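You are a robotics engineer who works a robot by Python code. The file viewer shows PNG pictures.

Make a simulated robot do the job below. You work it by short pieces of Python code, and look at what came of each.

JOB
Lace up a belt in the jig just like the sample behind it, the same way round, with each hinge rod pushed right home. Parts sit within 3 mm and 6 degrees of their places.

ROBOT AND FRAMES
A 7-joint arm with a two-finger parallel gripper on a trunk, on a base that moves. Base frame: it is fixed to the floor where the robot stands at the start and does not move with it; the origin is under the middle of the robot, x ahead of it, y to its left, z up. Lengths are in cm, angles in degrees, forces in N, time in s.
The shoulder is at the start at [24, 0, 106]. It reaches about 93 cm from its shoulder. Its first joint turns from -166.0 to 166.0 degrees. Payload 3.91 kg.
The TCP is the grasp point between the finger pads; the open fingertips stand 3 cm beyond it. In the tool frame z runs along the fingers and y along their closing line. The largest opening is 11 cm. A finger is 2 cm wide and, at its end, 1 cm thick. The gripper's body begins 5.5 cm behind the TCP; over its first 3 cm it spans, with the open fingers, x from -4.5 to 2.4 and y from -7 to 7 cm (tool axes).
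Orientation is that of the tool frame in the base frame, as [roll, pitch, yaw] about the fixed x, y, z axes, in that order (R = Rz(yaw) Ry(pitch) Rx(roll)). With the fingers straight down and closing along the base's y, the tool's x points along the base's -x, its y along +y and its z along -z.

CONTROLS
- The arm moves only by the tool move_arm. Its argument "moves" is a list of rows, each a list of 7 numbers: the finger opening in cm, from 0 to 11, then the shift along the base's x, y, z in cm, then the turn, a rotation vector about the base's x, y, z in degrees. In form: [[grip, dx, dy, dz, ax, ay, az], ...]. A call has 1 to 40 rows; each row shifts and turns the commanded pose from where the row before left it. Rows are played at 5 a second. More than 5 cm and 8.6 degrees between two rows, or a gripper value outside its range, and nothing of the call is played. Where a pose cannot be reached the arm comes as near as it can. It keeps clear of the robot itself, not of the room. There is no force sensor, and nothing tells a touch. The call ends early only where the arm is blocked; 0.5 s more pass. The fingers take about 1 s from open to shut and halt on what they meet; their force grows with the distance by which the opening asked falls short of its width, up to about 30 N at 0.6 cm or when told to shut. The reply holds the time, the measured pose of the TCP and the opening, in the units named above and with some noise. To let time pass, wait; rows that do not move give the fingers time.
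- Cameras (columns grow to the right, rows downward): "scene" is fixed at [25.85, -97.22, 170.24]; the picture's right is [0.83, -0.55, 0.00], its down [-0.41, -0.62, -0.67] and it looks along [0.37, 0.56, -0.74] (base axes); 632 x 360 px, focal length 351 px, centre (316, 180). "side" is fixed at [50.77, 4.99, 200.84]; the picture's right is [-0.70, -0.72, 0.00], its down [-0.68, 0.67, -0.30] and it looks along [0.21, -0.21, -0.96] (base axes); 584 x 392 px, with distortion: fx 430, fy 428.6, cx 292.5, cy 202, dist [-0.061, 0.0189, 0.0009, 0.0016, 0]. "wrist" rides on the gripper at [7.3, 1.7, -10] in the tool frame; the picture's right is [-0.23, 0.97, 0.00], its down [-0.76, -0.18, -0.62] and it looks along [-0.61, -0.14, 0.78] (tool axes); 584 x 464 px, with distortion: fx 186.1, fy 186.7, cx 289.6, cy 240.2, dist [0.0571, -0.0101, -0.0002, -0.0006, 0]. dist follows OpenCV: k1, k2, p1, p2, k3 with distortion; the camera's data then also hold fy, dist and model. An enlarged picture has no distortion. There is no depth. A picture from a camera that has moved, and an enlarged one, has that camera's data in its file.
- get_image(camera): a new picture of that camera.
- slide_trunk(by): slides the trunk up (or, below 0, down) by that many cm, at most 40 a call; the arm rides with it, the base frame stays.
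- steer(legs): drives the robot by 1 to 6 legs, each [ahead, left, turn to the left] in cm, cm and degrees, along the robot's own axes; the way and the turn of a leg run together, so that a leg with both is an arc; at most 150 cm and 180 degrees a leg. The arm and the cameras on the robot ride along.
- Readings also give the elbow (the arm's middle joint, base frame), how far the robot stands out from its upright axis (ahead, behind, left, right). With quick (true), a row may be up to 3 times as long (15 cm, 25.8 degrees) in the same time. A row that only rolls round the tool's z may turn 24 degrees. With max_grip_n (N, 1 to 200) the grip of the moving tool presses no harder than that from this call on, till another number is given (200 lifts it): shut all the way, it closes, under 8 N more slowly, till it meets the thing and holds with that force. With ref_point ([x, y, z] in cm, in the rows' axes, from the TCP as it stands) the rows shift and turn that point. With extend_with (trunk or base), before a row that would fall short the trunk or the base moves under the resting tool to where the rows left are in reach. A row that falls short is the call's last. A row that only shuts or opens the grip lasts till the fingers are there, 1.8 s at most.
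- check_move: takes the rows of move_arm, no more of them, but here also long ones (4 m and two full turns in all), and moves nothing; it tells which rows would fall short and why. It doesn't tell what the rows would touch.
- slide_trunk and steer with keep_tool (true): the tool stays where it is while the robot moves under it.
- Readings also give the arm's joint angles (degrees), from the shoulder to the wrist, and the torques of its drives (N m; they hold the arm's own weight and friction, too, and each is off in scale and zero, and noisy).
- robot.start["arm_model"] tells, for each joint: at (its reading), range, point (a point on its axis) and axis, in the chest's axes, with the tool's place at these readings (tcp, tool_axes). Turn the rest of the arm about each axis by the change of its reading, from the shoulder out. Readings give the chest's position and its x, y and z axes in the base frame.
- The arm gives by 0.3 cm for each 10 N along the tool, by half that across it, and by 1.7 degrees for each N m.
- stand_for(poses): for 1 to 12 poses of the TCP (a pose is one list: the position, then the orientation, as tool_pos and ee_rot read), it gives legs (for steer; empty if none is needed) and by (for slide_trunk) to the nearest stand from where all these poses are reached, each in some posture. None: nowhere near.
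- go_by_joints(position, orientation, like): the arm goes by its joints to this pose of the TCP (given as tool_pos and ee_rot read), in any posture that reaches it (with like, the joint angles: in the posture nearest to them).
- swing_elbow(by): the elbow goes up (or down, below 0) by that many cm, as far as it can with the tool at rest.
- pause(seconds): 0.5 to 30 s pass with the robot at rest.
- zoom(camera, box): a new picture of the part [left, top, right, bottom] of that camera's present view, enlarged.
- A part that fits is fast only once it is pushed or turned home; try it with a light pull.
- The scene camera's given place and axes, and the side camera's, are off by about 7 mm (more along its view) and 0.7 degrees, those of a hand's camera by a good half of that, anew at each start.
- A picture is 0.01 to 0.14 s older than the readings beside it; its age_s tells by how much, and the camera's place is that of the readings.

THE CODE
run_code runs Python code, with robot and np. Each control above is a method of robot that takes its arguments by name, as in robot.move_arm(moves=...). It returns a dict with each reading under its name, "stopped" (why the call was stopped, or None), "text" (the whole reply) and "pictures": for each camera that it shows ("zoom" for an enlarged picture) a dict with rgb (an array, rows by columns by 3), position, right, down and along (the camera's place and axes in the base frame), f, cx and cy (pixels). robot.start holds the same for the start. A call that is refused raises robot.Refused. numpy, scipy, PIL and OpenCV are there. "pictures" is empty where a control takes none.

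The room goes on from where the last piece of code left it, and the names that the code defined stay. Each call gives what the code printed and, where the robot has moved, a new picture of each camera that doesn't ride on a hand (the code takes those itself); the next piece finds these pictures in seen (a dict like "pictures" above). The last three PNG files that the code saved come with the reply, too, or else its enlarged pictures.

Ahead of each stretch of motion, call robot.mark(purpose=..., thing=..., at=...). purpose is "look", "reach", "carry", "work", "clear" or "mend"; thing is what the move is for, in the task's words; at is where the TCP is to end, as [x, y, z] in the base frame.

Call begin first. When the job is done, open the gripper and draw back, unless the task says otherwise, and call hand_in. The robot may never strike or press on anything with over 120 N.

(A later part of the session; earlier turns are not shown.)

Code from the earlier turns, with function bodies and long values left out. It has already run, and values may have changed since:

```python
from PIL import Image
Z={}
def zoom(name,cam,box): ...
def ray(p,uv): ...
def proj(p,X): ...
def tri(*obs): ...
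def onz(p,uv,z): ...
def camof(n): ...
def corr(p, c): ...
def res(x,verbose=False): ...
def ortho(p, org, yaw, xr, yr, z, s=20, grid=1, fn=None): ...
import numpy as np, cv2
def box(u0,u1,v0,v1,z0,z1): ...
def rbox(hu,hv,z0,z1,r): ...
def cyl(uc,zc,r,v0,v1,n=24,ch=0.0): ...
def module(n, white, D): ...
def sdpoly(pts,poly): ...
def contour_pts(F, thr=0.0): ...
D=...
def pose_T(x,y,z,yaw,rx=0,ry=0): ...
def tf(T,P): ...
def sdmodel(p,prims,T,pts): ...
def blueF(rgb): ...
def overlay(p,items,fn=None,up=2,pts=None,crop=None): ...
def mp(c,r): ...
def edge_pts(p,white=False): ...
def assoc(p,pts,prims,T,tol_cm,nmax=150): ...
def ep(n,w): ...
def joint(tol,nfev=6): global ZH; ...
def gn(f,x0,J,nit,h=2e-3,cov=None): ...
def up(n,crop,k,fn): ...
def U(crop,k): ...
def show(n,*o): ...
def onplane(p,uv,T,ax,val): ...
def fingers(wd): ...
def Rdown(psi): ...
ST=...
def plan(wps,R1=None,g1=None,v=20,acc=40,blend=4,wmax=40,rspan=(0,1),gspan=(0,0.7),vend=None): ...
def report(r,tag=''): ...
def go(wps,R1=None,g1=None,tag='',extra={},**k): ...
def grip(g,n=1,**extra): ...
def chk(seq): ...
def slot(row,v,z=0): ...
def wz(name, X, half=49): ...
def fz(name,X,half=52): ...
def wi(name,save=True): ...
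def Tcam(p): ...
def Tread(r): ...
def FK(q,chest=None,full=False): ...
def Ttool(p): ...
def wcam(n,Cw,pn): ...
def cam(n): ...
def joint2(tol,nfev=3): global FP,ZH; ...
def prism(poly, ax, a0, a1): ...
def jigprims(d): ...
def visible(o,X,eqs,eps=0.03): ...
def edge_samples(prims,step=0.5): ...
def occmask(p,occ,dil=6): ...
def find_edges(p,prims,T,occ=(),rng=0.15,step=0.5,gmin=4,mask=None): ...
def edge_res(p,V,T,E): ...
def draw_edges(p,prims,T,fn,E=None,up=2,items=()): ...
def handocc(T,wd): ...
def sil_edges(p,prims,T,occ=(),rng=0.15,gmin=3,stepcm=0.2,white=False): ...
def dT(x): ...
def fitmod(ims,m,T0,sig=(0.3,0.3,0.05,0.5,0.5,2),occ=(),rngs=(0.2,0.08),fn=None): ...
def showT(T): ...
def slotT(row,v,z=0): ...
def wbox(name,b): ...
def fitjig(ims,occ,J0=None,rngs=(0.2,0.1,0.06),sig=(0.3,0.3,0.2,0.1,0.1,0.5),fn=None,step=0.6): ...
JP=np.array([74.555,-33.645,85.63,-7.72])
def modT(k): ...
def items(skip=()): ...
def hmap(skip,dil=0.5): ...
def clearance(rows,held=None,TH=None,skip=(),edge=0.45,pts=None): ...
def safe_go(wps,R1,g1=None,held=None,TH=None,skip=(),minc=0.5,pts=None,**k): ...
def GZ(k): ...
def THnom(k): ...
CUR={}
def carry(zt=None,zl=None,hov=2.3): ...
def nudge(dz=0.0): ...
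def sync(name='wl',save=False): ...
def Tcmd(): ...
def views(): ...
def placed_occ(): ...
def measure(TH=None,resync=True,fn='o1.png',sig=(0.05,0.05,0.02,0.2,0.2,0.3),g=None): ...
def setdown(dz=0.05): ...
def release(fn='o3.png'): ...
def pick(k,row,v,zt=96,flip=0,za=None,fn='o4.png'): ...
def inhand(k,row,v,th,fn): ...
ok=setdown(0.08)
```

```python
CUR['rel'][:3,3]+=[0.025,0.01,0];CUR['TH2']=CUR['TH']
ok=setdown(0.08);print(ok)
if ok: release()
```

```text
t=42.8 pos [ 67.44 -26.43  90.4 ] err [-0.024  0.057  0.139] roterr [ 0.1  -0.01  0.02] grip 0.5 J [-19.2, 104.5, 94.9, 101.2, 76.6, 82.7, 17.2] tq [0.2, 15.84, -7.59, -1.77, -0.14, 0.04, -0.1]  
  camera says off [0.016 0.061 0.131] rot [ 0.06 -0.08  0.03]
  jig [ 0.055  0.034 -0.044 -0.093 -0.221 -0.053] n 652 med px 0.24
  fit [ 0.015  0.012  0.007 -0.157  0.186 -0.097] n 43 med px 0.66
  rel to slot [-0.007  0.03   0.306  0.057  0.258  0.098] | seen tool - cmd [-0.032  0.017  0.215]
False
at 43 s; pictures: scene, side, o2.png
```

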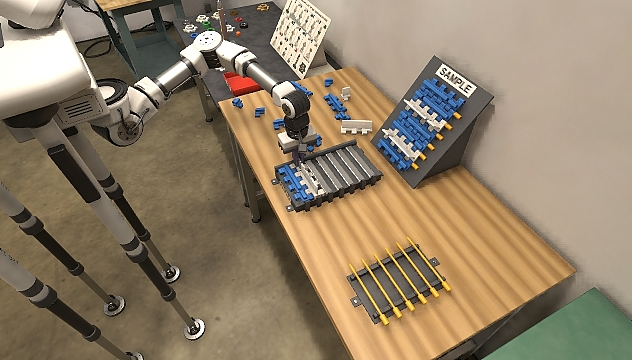

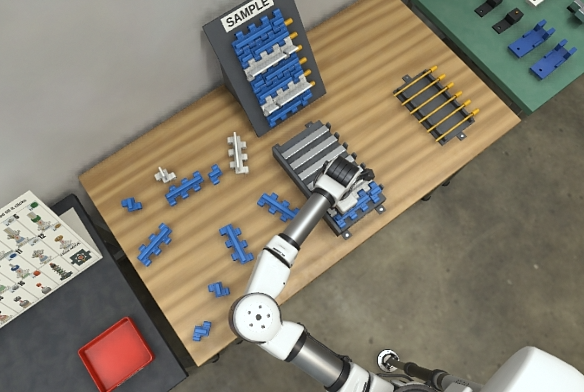

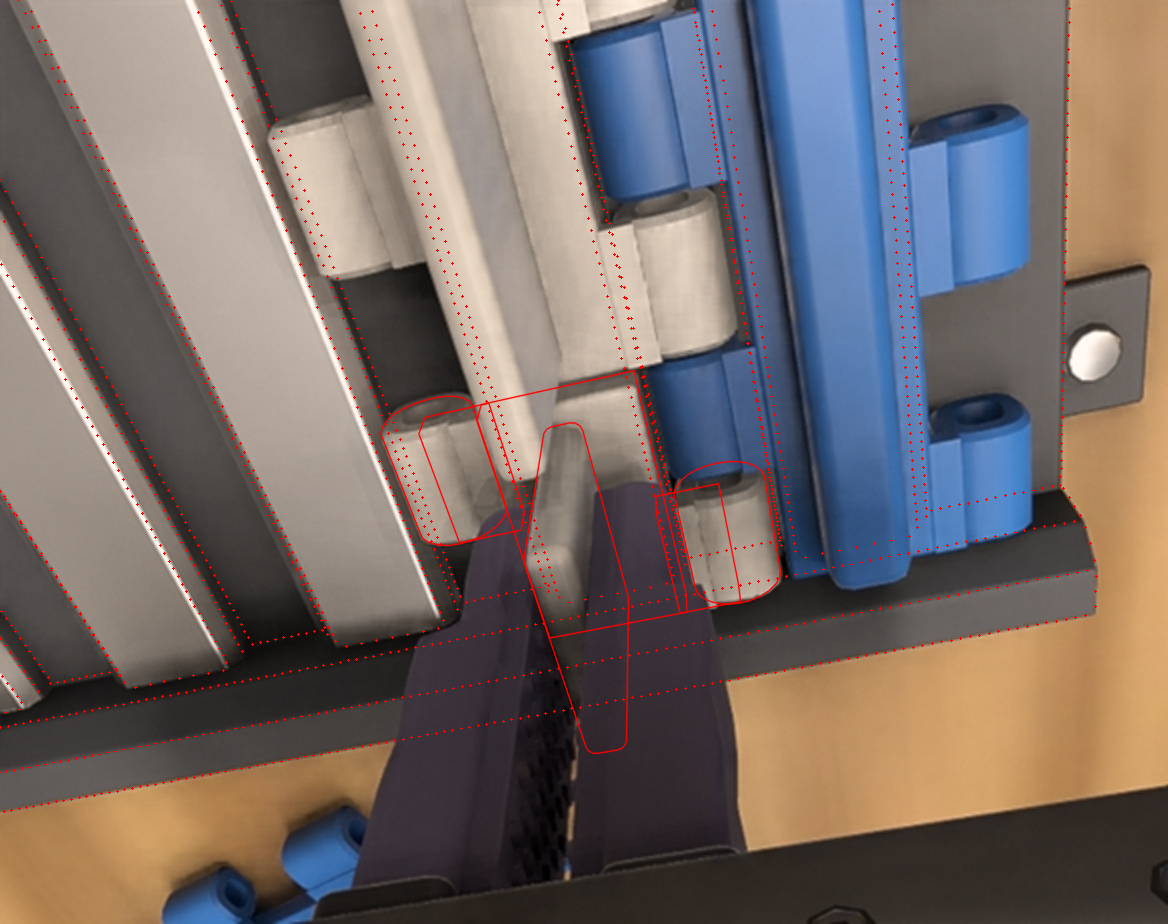

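```python
X=slotT(2,5,1.5)[:3,3]
fz('c6',X,35);fz('s6',X,35)
it=[(module(3,1,D),slotT(2,-1.88)),(module(1,1,D),slotT(2,6.08)),(module(3,0,D),slotT(1,2))]
overlay(cam('c6'),it,'o1.png');overlay(cam('s6'),it,'o2.png')
wbox('wz1',(225,155,335,245));Image.fromarray(Z['wz1']['rgb']).resize((1168,924),Image.BICUBIC).save('o3.png')
```

```text
at 43 s; pictures: o1.png, o2.png, o3.png
```

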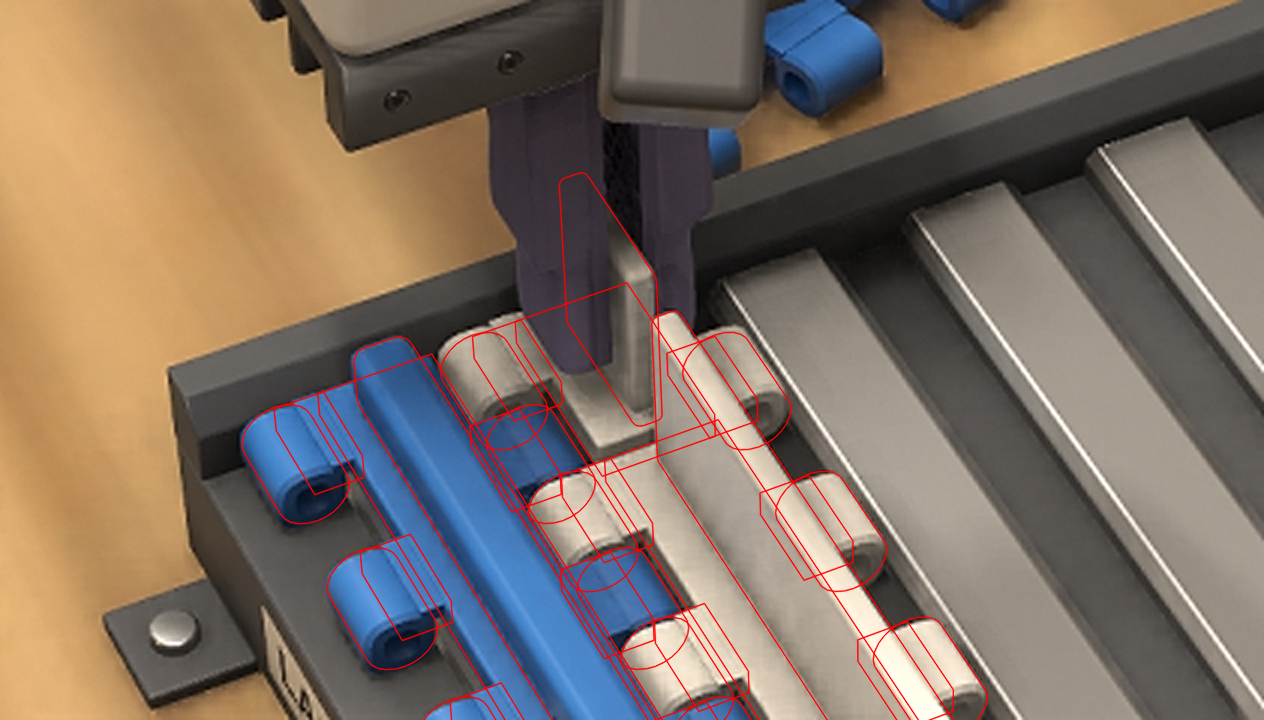

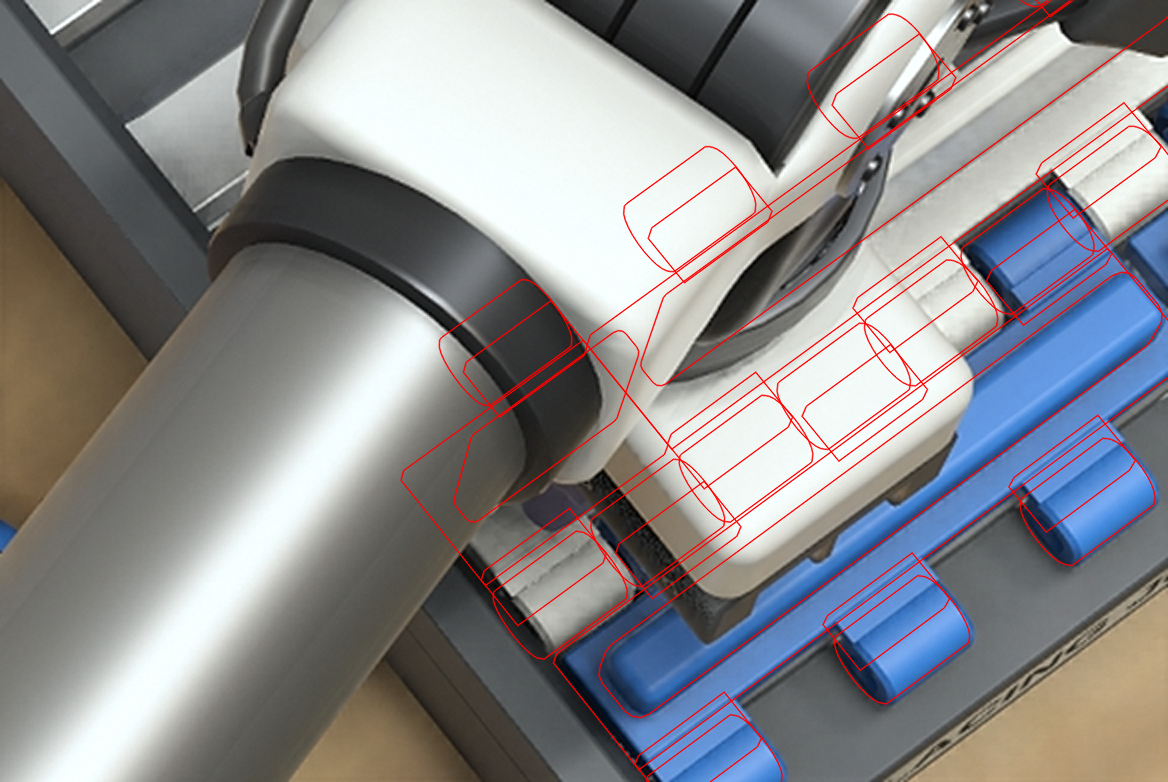

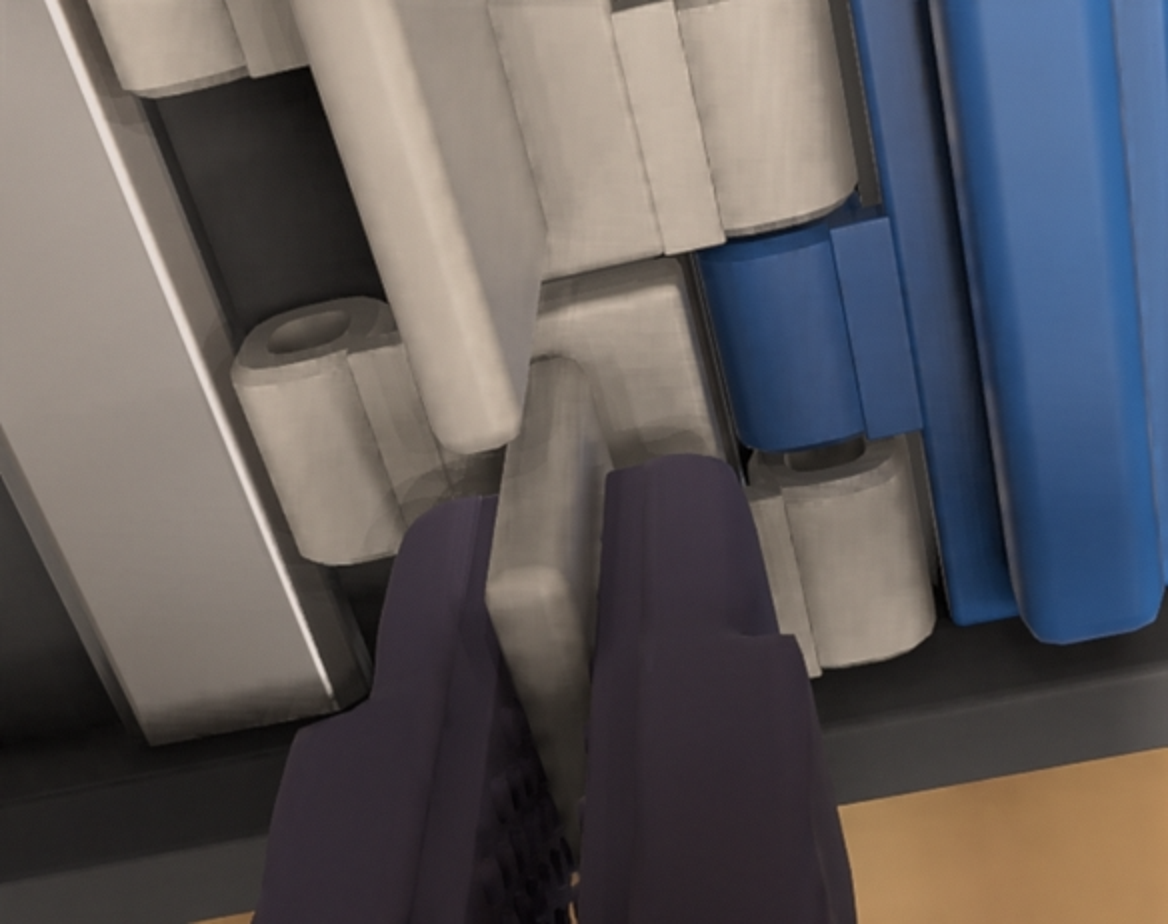

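```python
d=pose_T(*JP)[:3,:3]@np.array([0,-0.12,-0.05]);go([ST['p']+d],v=2,acc=5)
CUR['v']=6.0
measure(CUR['TH'],False,'o2.png',sig=(0.02,0.02,0.02,0.2,0.2,0.1))
fz('c6',X,35);overlay(cam('c6'),it,'o1.png');
```

```text
t=43.6 pos [ 67.48 -26.61  90.27] err [ 0.032 -0.005  0.059] roterr [ 0.2  -0.03  0.02] grip 0.5 J [-19.0, 104.4, 95.1, 101.1, 76.8, 82.6, 17.1] tq [0.61, 16.76, -8.98, -1.76, -0.4, -0.04, -0.09]  
  camera says off [-0.004 -0.017  0.018] rot [ 0.14 -0.04  0.01]
  jig [ 0.006 -0.05  -0.021 -0.098 -0.108 -0.092] n 641 med px 0.24
  fit [ 0.013 -0.003  0.004  0.004  0.012  0.018] n 36 med px 0.52
  rel to slot [ 0.022 -0.02   0.103  0.296  0.028  0.23 ] | seen tool - cmd [-0.007  0.012  0.065]
at 44 s; pictures: scene, side, o2.png, o1.png
```

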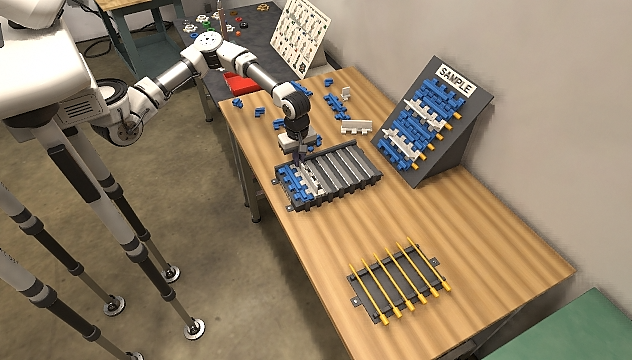

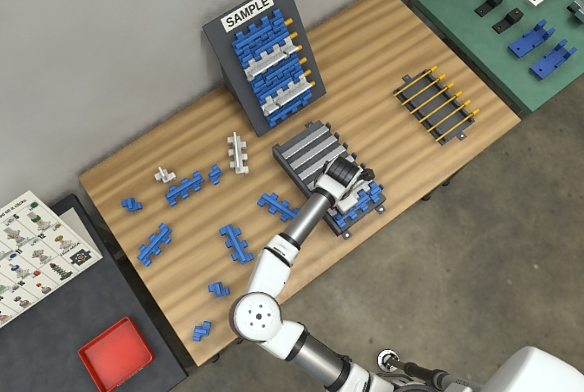

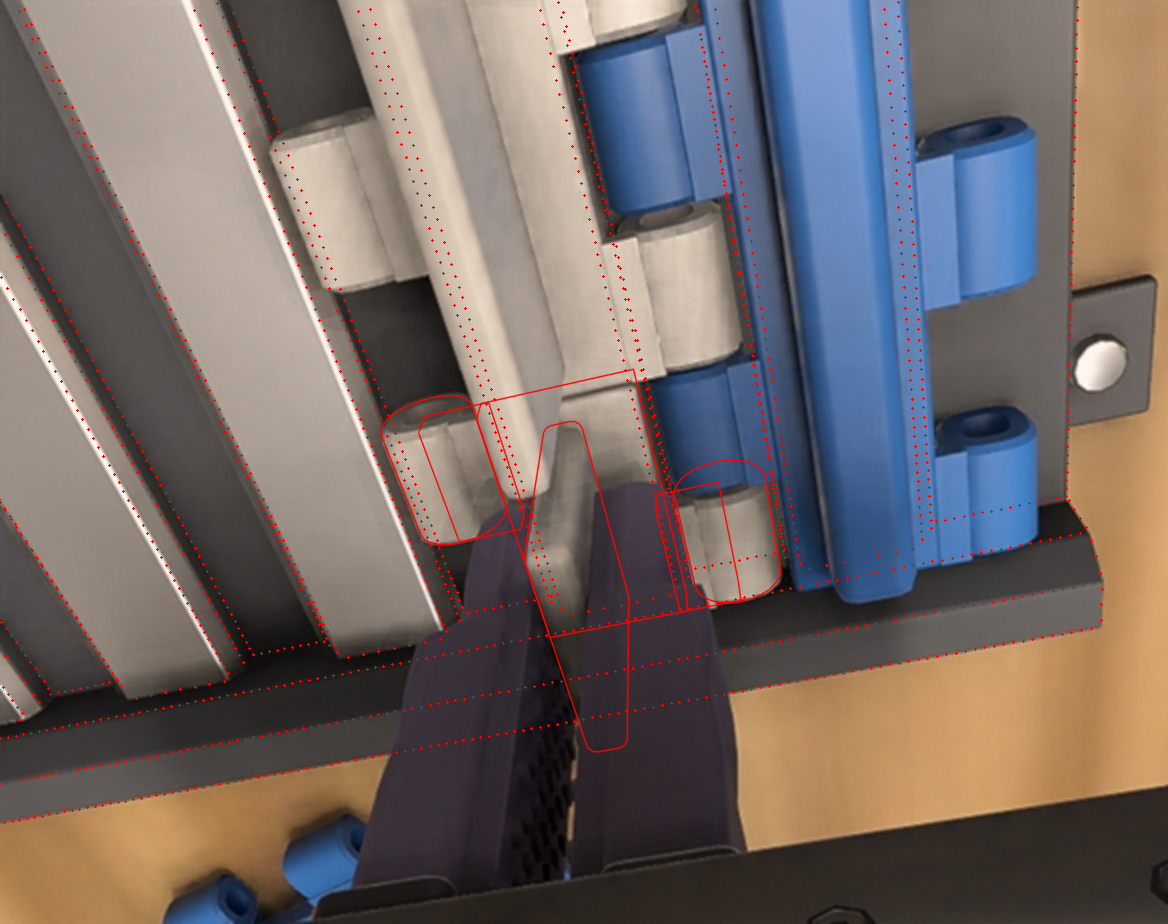

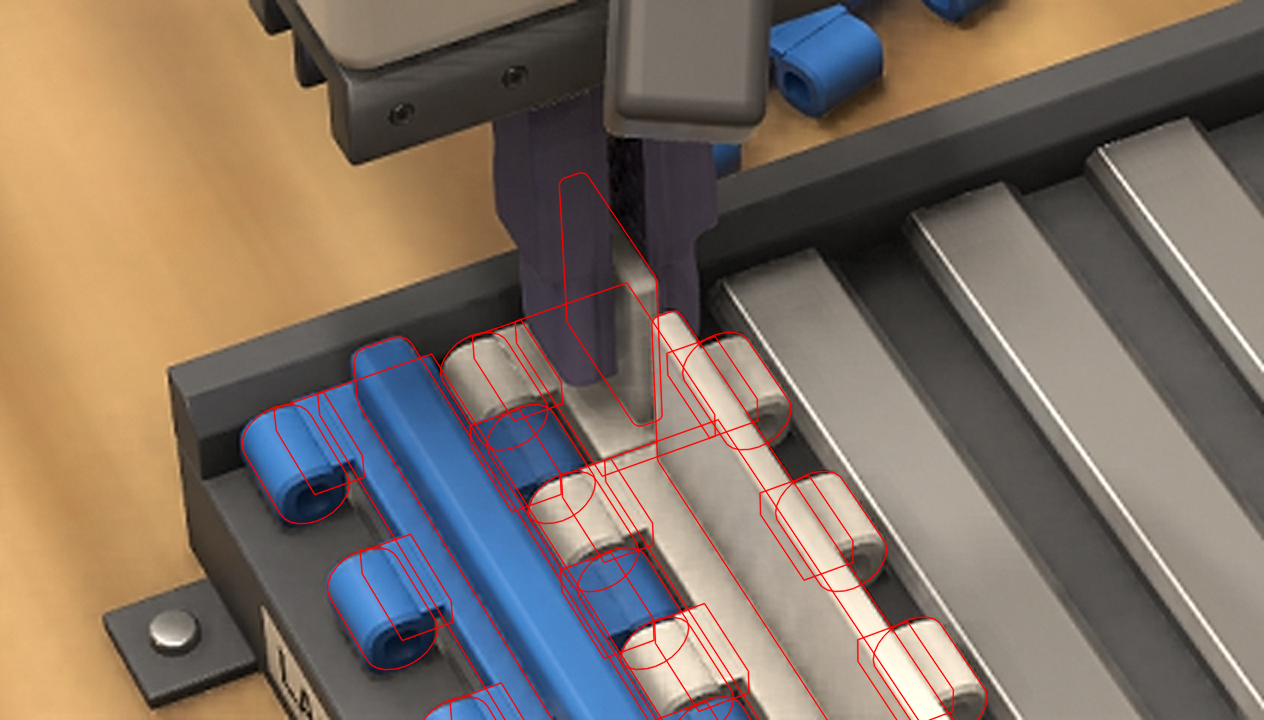

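```python
CUR['TH2']=CUR['TH']
release()
pick('L1',3,2.02,zt=97.5,za=95,fn='o2.png')
carry(zt=98.5,zl=97.5,hov=2.3)
```

```text
grip t=44.4 pos [ 67.47 -26.63  90.26] err [ 0.022 -0.025  0.049] roterr [ 0.2  -0.03  0.02] grip 2.02 J [-19.0, 104.4, 95.1, 101.1, 76.8, 82.6, 17.1] tq [-0.13, 16.94, -9.21, -2.42, -0.07, -0.04, -0.05]  
  camera says off [-0.023 -0.036  0.009] rot [ 0.15 -0.04 -0.  ]
  jig [ 0.    -0.048 -0.017 -0.091 -0.111 -0.092] n 624 med px 0.24
  fit [ 0.018  0.012  0.032 -0.392  0.125  0.096] n 38 med px 0.69
  rel to slot [ 0.017 -0.027  0.118 -0.098  0.142  0.301] | seen tool - cmd [-0.02  -0.008  0.052]
  clearance (3.25, array([ 68. , -26.1,  96.1])) rows 16
 t=48.1 pos [ 77.92 -16.49  86.74] err [-0.06   0.056  0.113] roterr [-0.1  -0.02  0.3 ] grip 2.02 J [-27.3, 94.8, 93.3, 88.6, 85.0, 86.7, 107.4] tq [0.04, 19.25, -9.3, -1.22, 0.06, -0.13, -0.06]  
grip t=48.8 pos [ 77.93 -16.49  86.73] err [-0.05   0.056  0.103] roterr [-0.1  -0.02  0.3 ] grip 1.08 J [-27.3, 94.8, 93.3, 88.6, 85.0, 86.7, 107.4] tq [0.06, 19.69, -9.24, -1.08, -0.03, -0.07, -0.06]  
  camera says off [ 0.101  0.223 -0.004] rot [-0.07 -0.02  0.28]
  fit [ 0.023  0.022 -0.131 -0.084 -0.04   0.236] n 136 med px 0.64
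  in hand [ 0.023  0.022 -0.131 -0.084 -0.04   0.236]
  clearance (5.48, array([ 77.2, -18.1,  97. ])) rows 18
 t=52.8 pos [ 70.77 -31.22  91.92] err [-0.067 -0.096 -0.061] roterr [0.13 0.18 0.02] grip 1.08 J [-10.5, 104.0, 95.2, 88.1, 75.6, 85.6, 21.4] tq [-0.51, 19.07, -9.18, -1.88, 0.04, -0.12, -0.01]  
  camera says off [-0.048  0.053 -0.093] rot [0.09 0.27 0.02]
  jig [ 0.023  0.008 -0.095 -0.098 -0.139 -0.003] n 753 med px 0.35
  fit [ 0.007  0.012 -0.022  0.005  0.047 -0.103] n 131 med px 0.57
  rel to slot [-0.086  0.05   2.294  0.072  0.429  0.152] | seen tool - cmd [-0.058  0.035  0.016]
at 53 s; pictures: scene, side, o3.png, o2.png, o1.png
```

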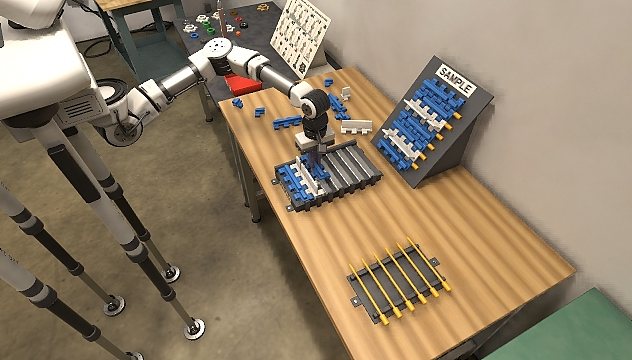

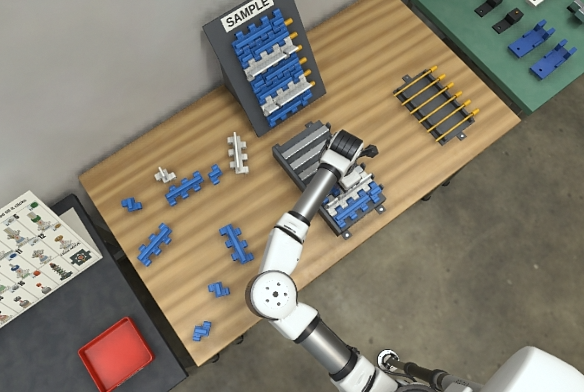

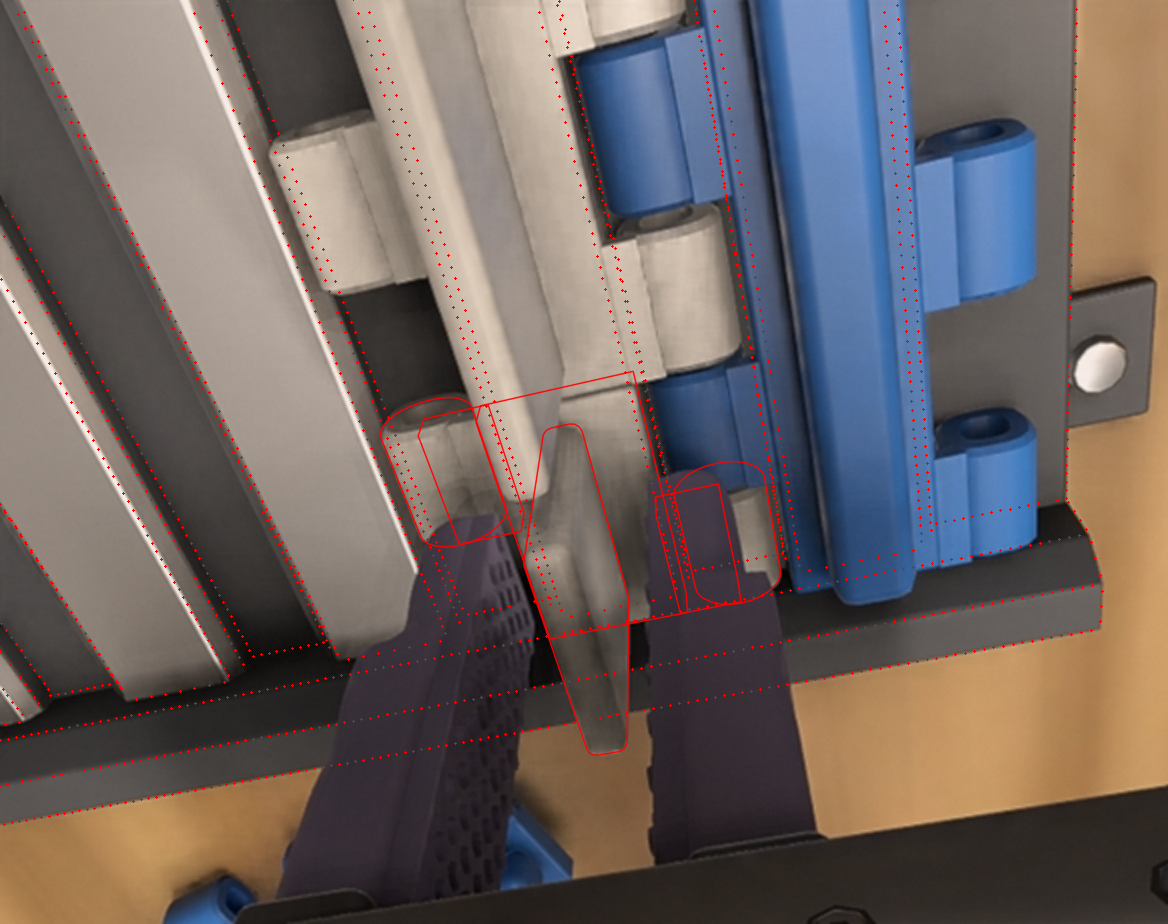

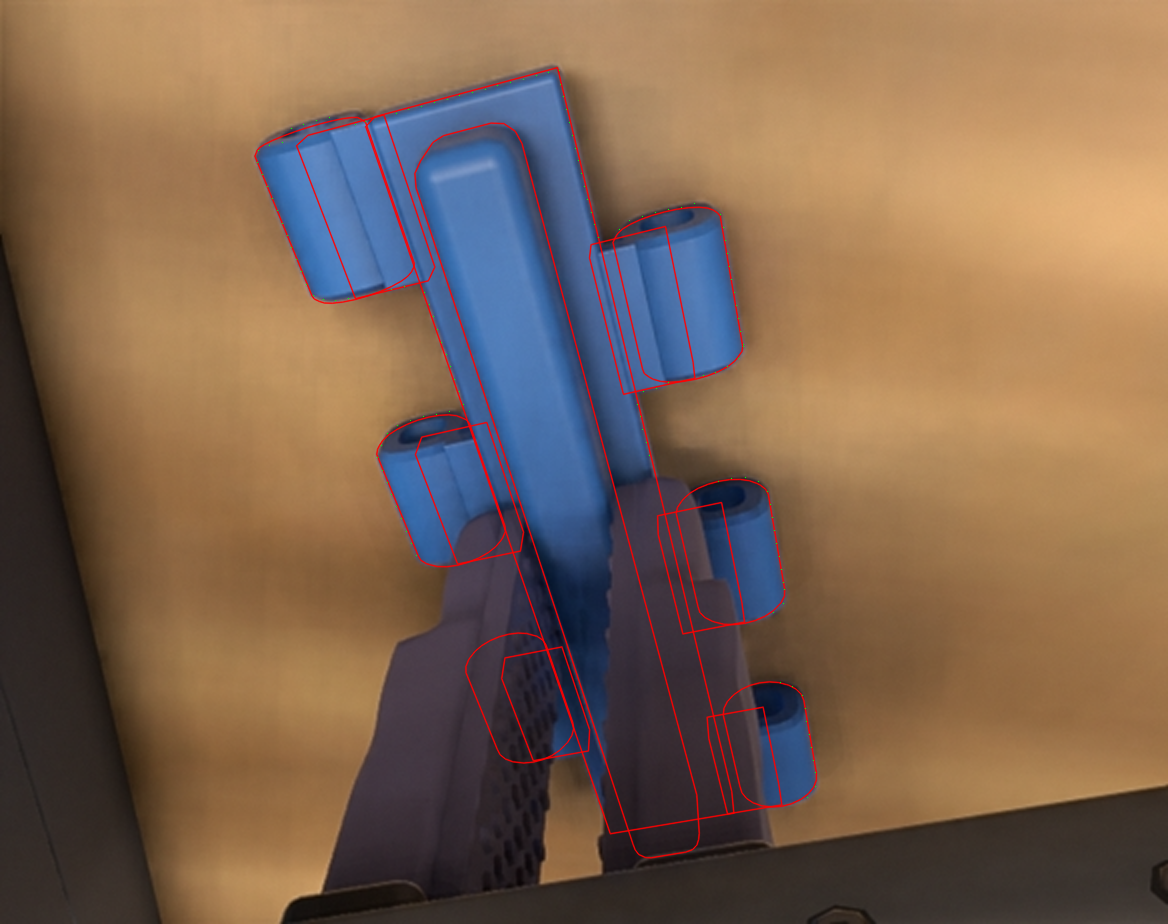

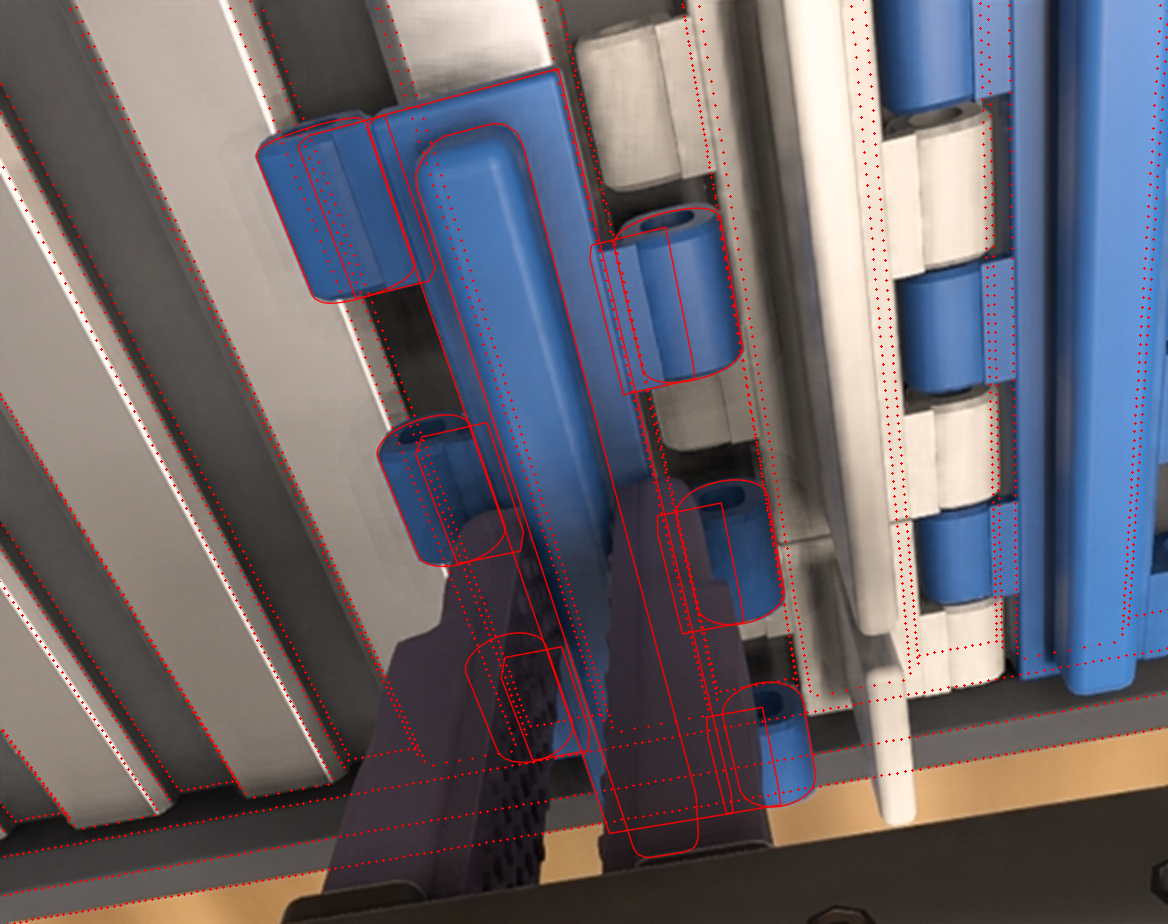

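```python
ok=setdown(0.04);print(ok)
if ok: release()
```

```text
t=54.0 pos [ 70.87 -31.17  89.72] err [ 0.013 -0.02  -0.023] roterr [0.11 0.09 0.02] grip 1.08 J [-10.3, 102.4, 96.8, 88.3, 77.1, 83.9, 21.2] tq [-0.49, 19.02, -9.06, -2.07, 0.07, -0.17, -0.08]  
  camera says off [0.141 0.067 0.057] rot [ 0.06  0.16 -0.14]
  jig [ 0.087  0.061  0.062 -0.075 -0.235 -0.13 ] n 573 med px 0.31
  fit [ 0.     0.013  0.     0.167  0.048 -0.007] n 114 med px 0.41
  rel to slot [0.057 0.02  0.054 0.202 0.457 0.115] | seen tool - cmd [0.057 0.002 0.014]
True
grip t=54.8 pos [ 70.88 -31.16  89.71] err [ 0.023 -0.01  -0.033] roterr [0.11 0.09 0.02] grip 2.38 J [-10.3, 102.4, 96.8, 88.3, 77.1, 83.9, 21.2] tq [-0.29, 19.72, -9.18, -2.08, -0.04, -0.1, -0.08]  
  camera says off [0.151 0.076 0.046] rot [ 0.06  0.16 -0.14]
  jig [ 0.094  0.06   0.069 -0.069 -0.225 -0.137] n 554 med px 0.29
  fit [ 0.003  0.003 -0.04  -0.058 -0.187 -0.034] n 106 med px 0.48
  rel to slot [ 0.061  0.034 -0.005  0.133  0.259  0.091] | seen tool - cmd [ 0.058  0.014 -0.005]
at 55 s; pictures: scene, side, o2.png, o3.png
```

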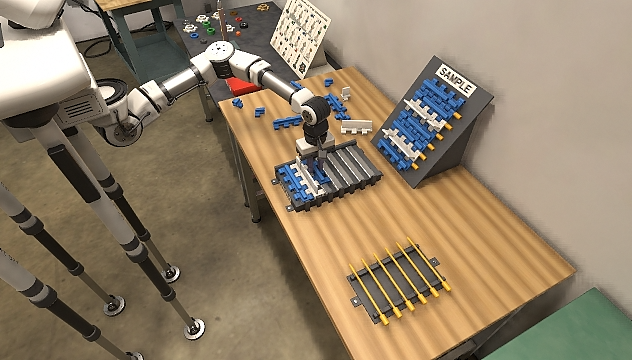

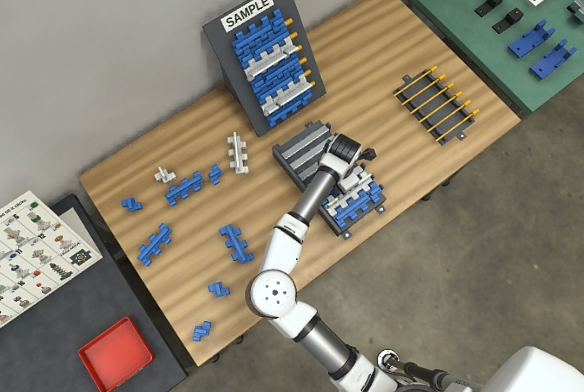

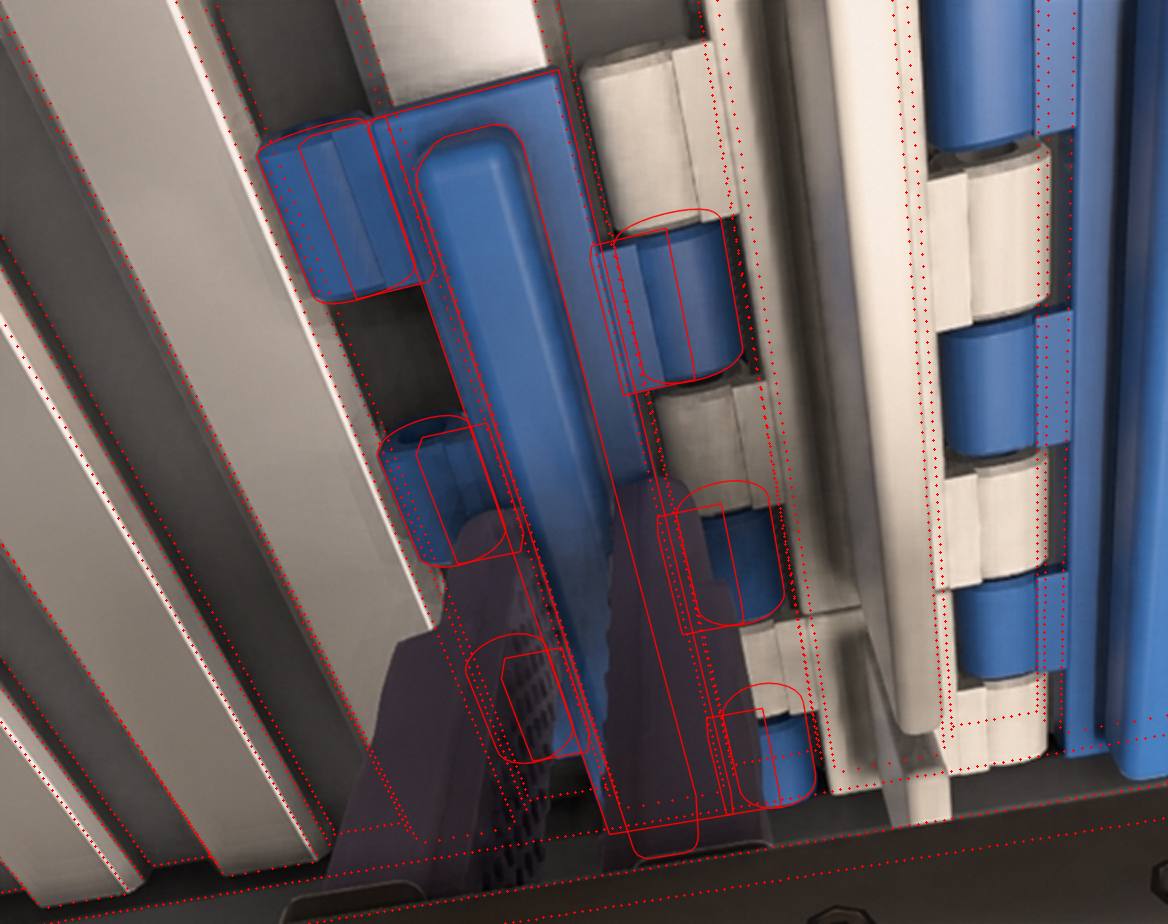

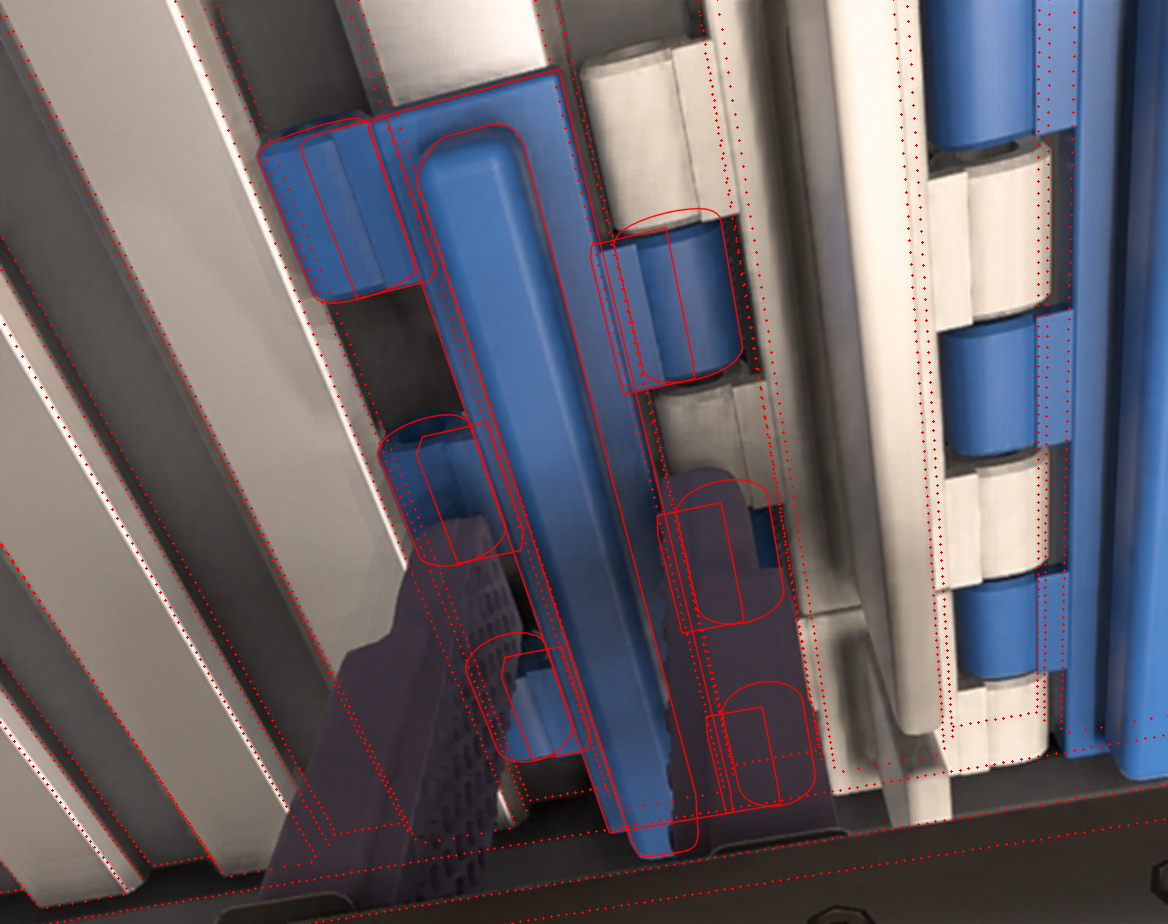

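```python
pick('S3',3,-5.94,zt=97,fn='o2.png')
carry(zt=98.5,zl=95,hov=2.3)
```

```text
clearance (3.65, array([ 70.5, -24.4,  96.5])) rows 19
 t=59.1 pos [67.68 21.57 86.61] err [-0.041 -0.102 -0.017] roterr [0.24 0.18 0.17] grip 2.38 J [-79.2, 93.1, 90.9, 106.1, 87.2, 88.6, 116.0] tq [-0.62, 16.57, -9.48, -0.64, 0.05, -0.14, -0.05]  
grip t=59.8 pos [67.68 21.58 86.6 ] err [-0.041 -0.092 -0.027] roterr [0.24 0.18 0.17] grip 1.1 J [-79.2, 93.1, 90.9, 106.1, 87.2, 88.5, 116.0] tq [-0.13, 17.08, -9.41, -0.74, -0.02, -0.05, -0.04]  
  camera says off [ 0.037  0.035 -0.097] rot [0.02 0.25 0.11]
  fit [ 0.034  0.007  0.017 -0.002  0.039  0.169] n 48 med px 0.26
  in hand [ 0.034  0.007  0.017 -0.002  0.039  0.169]
  clearance (3.11, array([ 69.2, -22.7,  97.6])) rows 21
 t=64.4 pos [ 69.72 -39.13  92.01] err [-0.039 -0.134  0.177] roterr [0.13 0.18 0.02] grip 1.1 J [2.1, 104.2, 98.3, 77.4, 74.2, 85.5, 19.9] tq [-0.58, 21.57, -9.02, -2.26, -0.01, -0.11, -0.09]  
  camera says off [-0.007 -0.039  0.183] rot [0.16 0.09 0.09]
  jig [ 0.031  0.037  0.068  0.153 -0.096 -0.015] n 953 med px 0.51
  fit [ 0.004  0.003 -0.002 -0.007  0.037 -0.114] n 46 med px 0.23
  rel to slot [-0.03  -0.057  2.435 -0.011  0.284  0.156] | seen tool - cmd [-0.028 -0.057  0.138]
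at 64 s; pictures: scene, side, o2.png, o1.png
```

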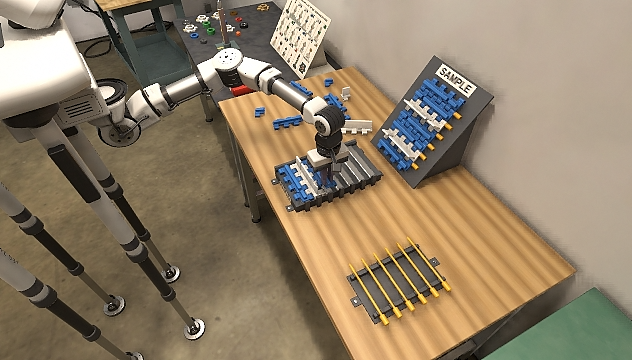

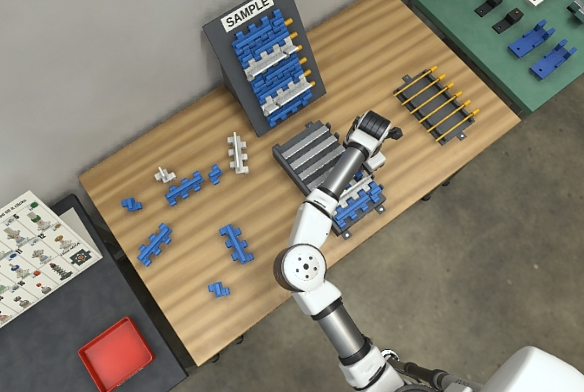

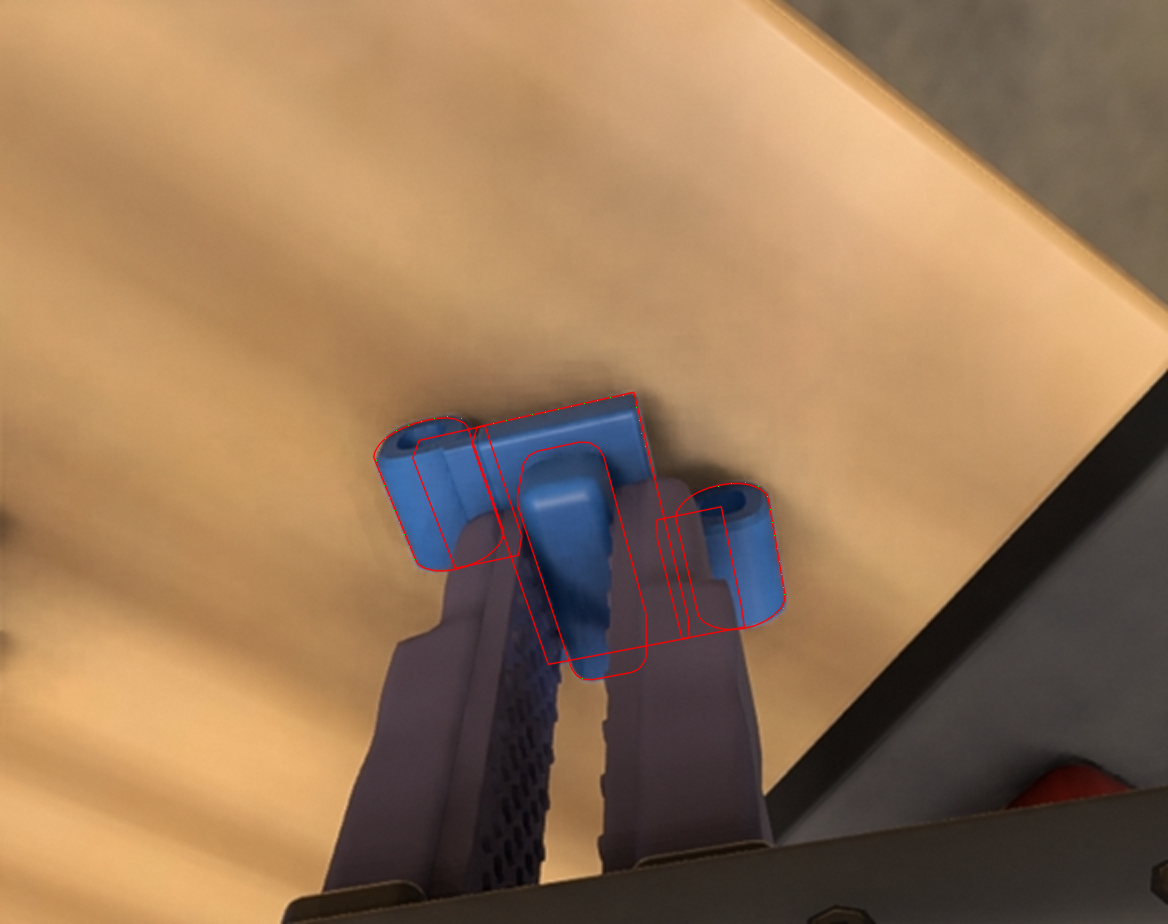

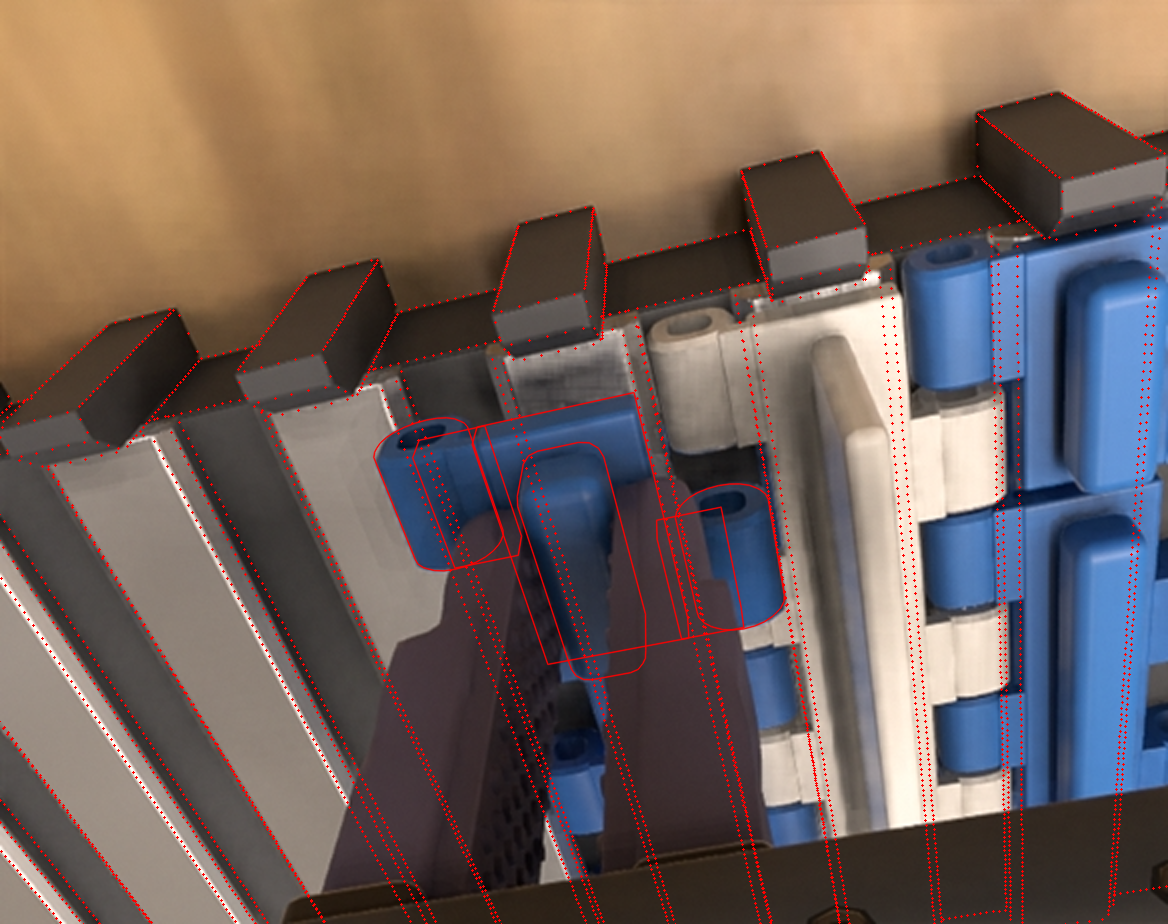

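```python
CUR['rel'][0,3]+=0.03
ok=setdown(0.08);print(ok)
if ok:
    release()
    pick('L2',4,-1.98,zt=97,fn='o2.png')
    carry(zt=98,zl=95.5,hov=2.3)
```

```text
t=65.8 pos [ 69.97 -39.03  89.66] err [ 0.231 -0.034  0.045] roterr [0.11 0.09 0.02] grip 1.1 J [1.9, 102.6, 99.6, 78.3, 75.7, 83.5, 19.4] tq [0.68, 20.22, -8.43, -2.16, -0.35, 0.2, -0.04]  
  camera says off [-0.001  0.031 -0.117] rot [ 0.08  0.04 -0.05]
  jig [ 0.002 -0.011 -0.114  0.108  0.036 -0.157] n 816 med px 0.47
  fit [-0.003 -0.001  0.003  0.035  0.167 -0.103] n 33 med px 0.27
  rel to slot [-0.013  0.036  0.089 -0.004  0.261  0.06 ] | seen tool - cmd [0.012 0.037 0.006]
True
grip t=66.5 pos [ 69.96 -39.04  89.65] err [ 0.221 -0.044  0.035] roterr [0.13 0.18 0.02] grip 2.37 J [2.0, 102.5, 99.6, 78.1, 75.6, 83.6, 19.5] tq [-0.28, 20.7, -8.59, -2.58, -0.05, -0.05, -0.06]  
  camera says off [-0.     0.031 -0.125] rot [ 0.14  0.16 -0.06]
  jig [ 0.003 -0.003 -0.114  0.122  0.015 -0.147] n 796 med px 0.45
  fit [ 0.01   0.011  0.01  -0.048  0.139 -0.057] n 30 med px 0.53
  rel to slot [-0.012  0.042  0.094 -0.024  0.546 -0.019] | seen tool - cmd [0.011 0.031 0.001]
  clearance (3.9, array([78.5, -1.2, 91.5])) rows 18
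 t=70.6 pos [78.66 -0.78 86.44] err [ 0.031 -0.136 -0.187] roterr [ 0.1  -0.03 -0.22] grip 2.37 J [-44.3, 104.5, 102.4, 92.8, 75.8, 77.4, -28.1] tq [-0.99, 19.06, -9.05, -2.04, 0.06, -0.11, -0.08]  
grip t=71.3 pos [78.66 -0.76 86.42] err [ 0.031 -0.116 -0.207] roterr [ 0.1  -0.03 -0.22] grip 1.1 J [-44.3, 104.5, 102.4, 92.8, 75.8, 77.4, -28.1] tq [-0.13, 19.0, -9.05, -2.26, 0.0, -0.06, -0.11]  
  camera says off [ 0.087  0.026 -0.16 ] rot [-0.03 -0.01 -0.08]
  fit [ 0.034  0.121  0.015 -0.109 -0.219  0.387] n 130 med px 0.52
  in hand [ 0.034  0.121  0.015 -0.109 -0.219  0.387]
  clearance (4.77, array([ 74.3, -34.9,  96.9])) rows 20
 t=75.6 pos [ 74.33 -35.64  91.77] err [ 0.091  0.082 -0.065] roterr [0.01 0.1  0.12] grip 1.1 J [-1.2, 101.8, 95.9, 73.1, 77.0, 88.0, 26.6] tq [-0.5, 22.1, -8.87, -1.77, 0.01, -0.14, -0.1]  
  camera says off [ 0.144  0.147 -0.073] rot [0.04 0.06 0.12]
  jig [ 0.046  0.003 -0.012  0.182 -0.241 -0.064] n 800 med px 0.49
  fit [-0.001 -0.025  0.002 -0.256 -0.096 -0.304] n 132 med px 0.63
  rel to slot [ 0.083  0.147  2.246 -0.514 -0.009  0.271] | seen tool - cmd [ 0.129  0.166 -0.056]
at 76 s; pictures: scene, side, o3.png, o2.png, o1.png
```

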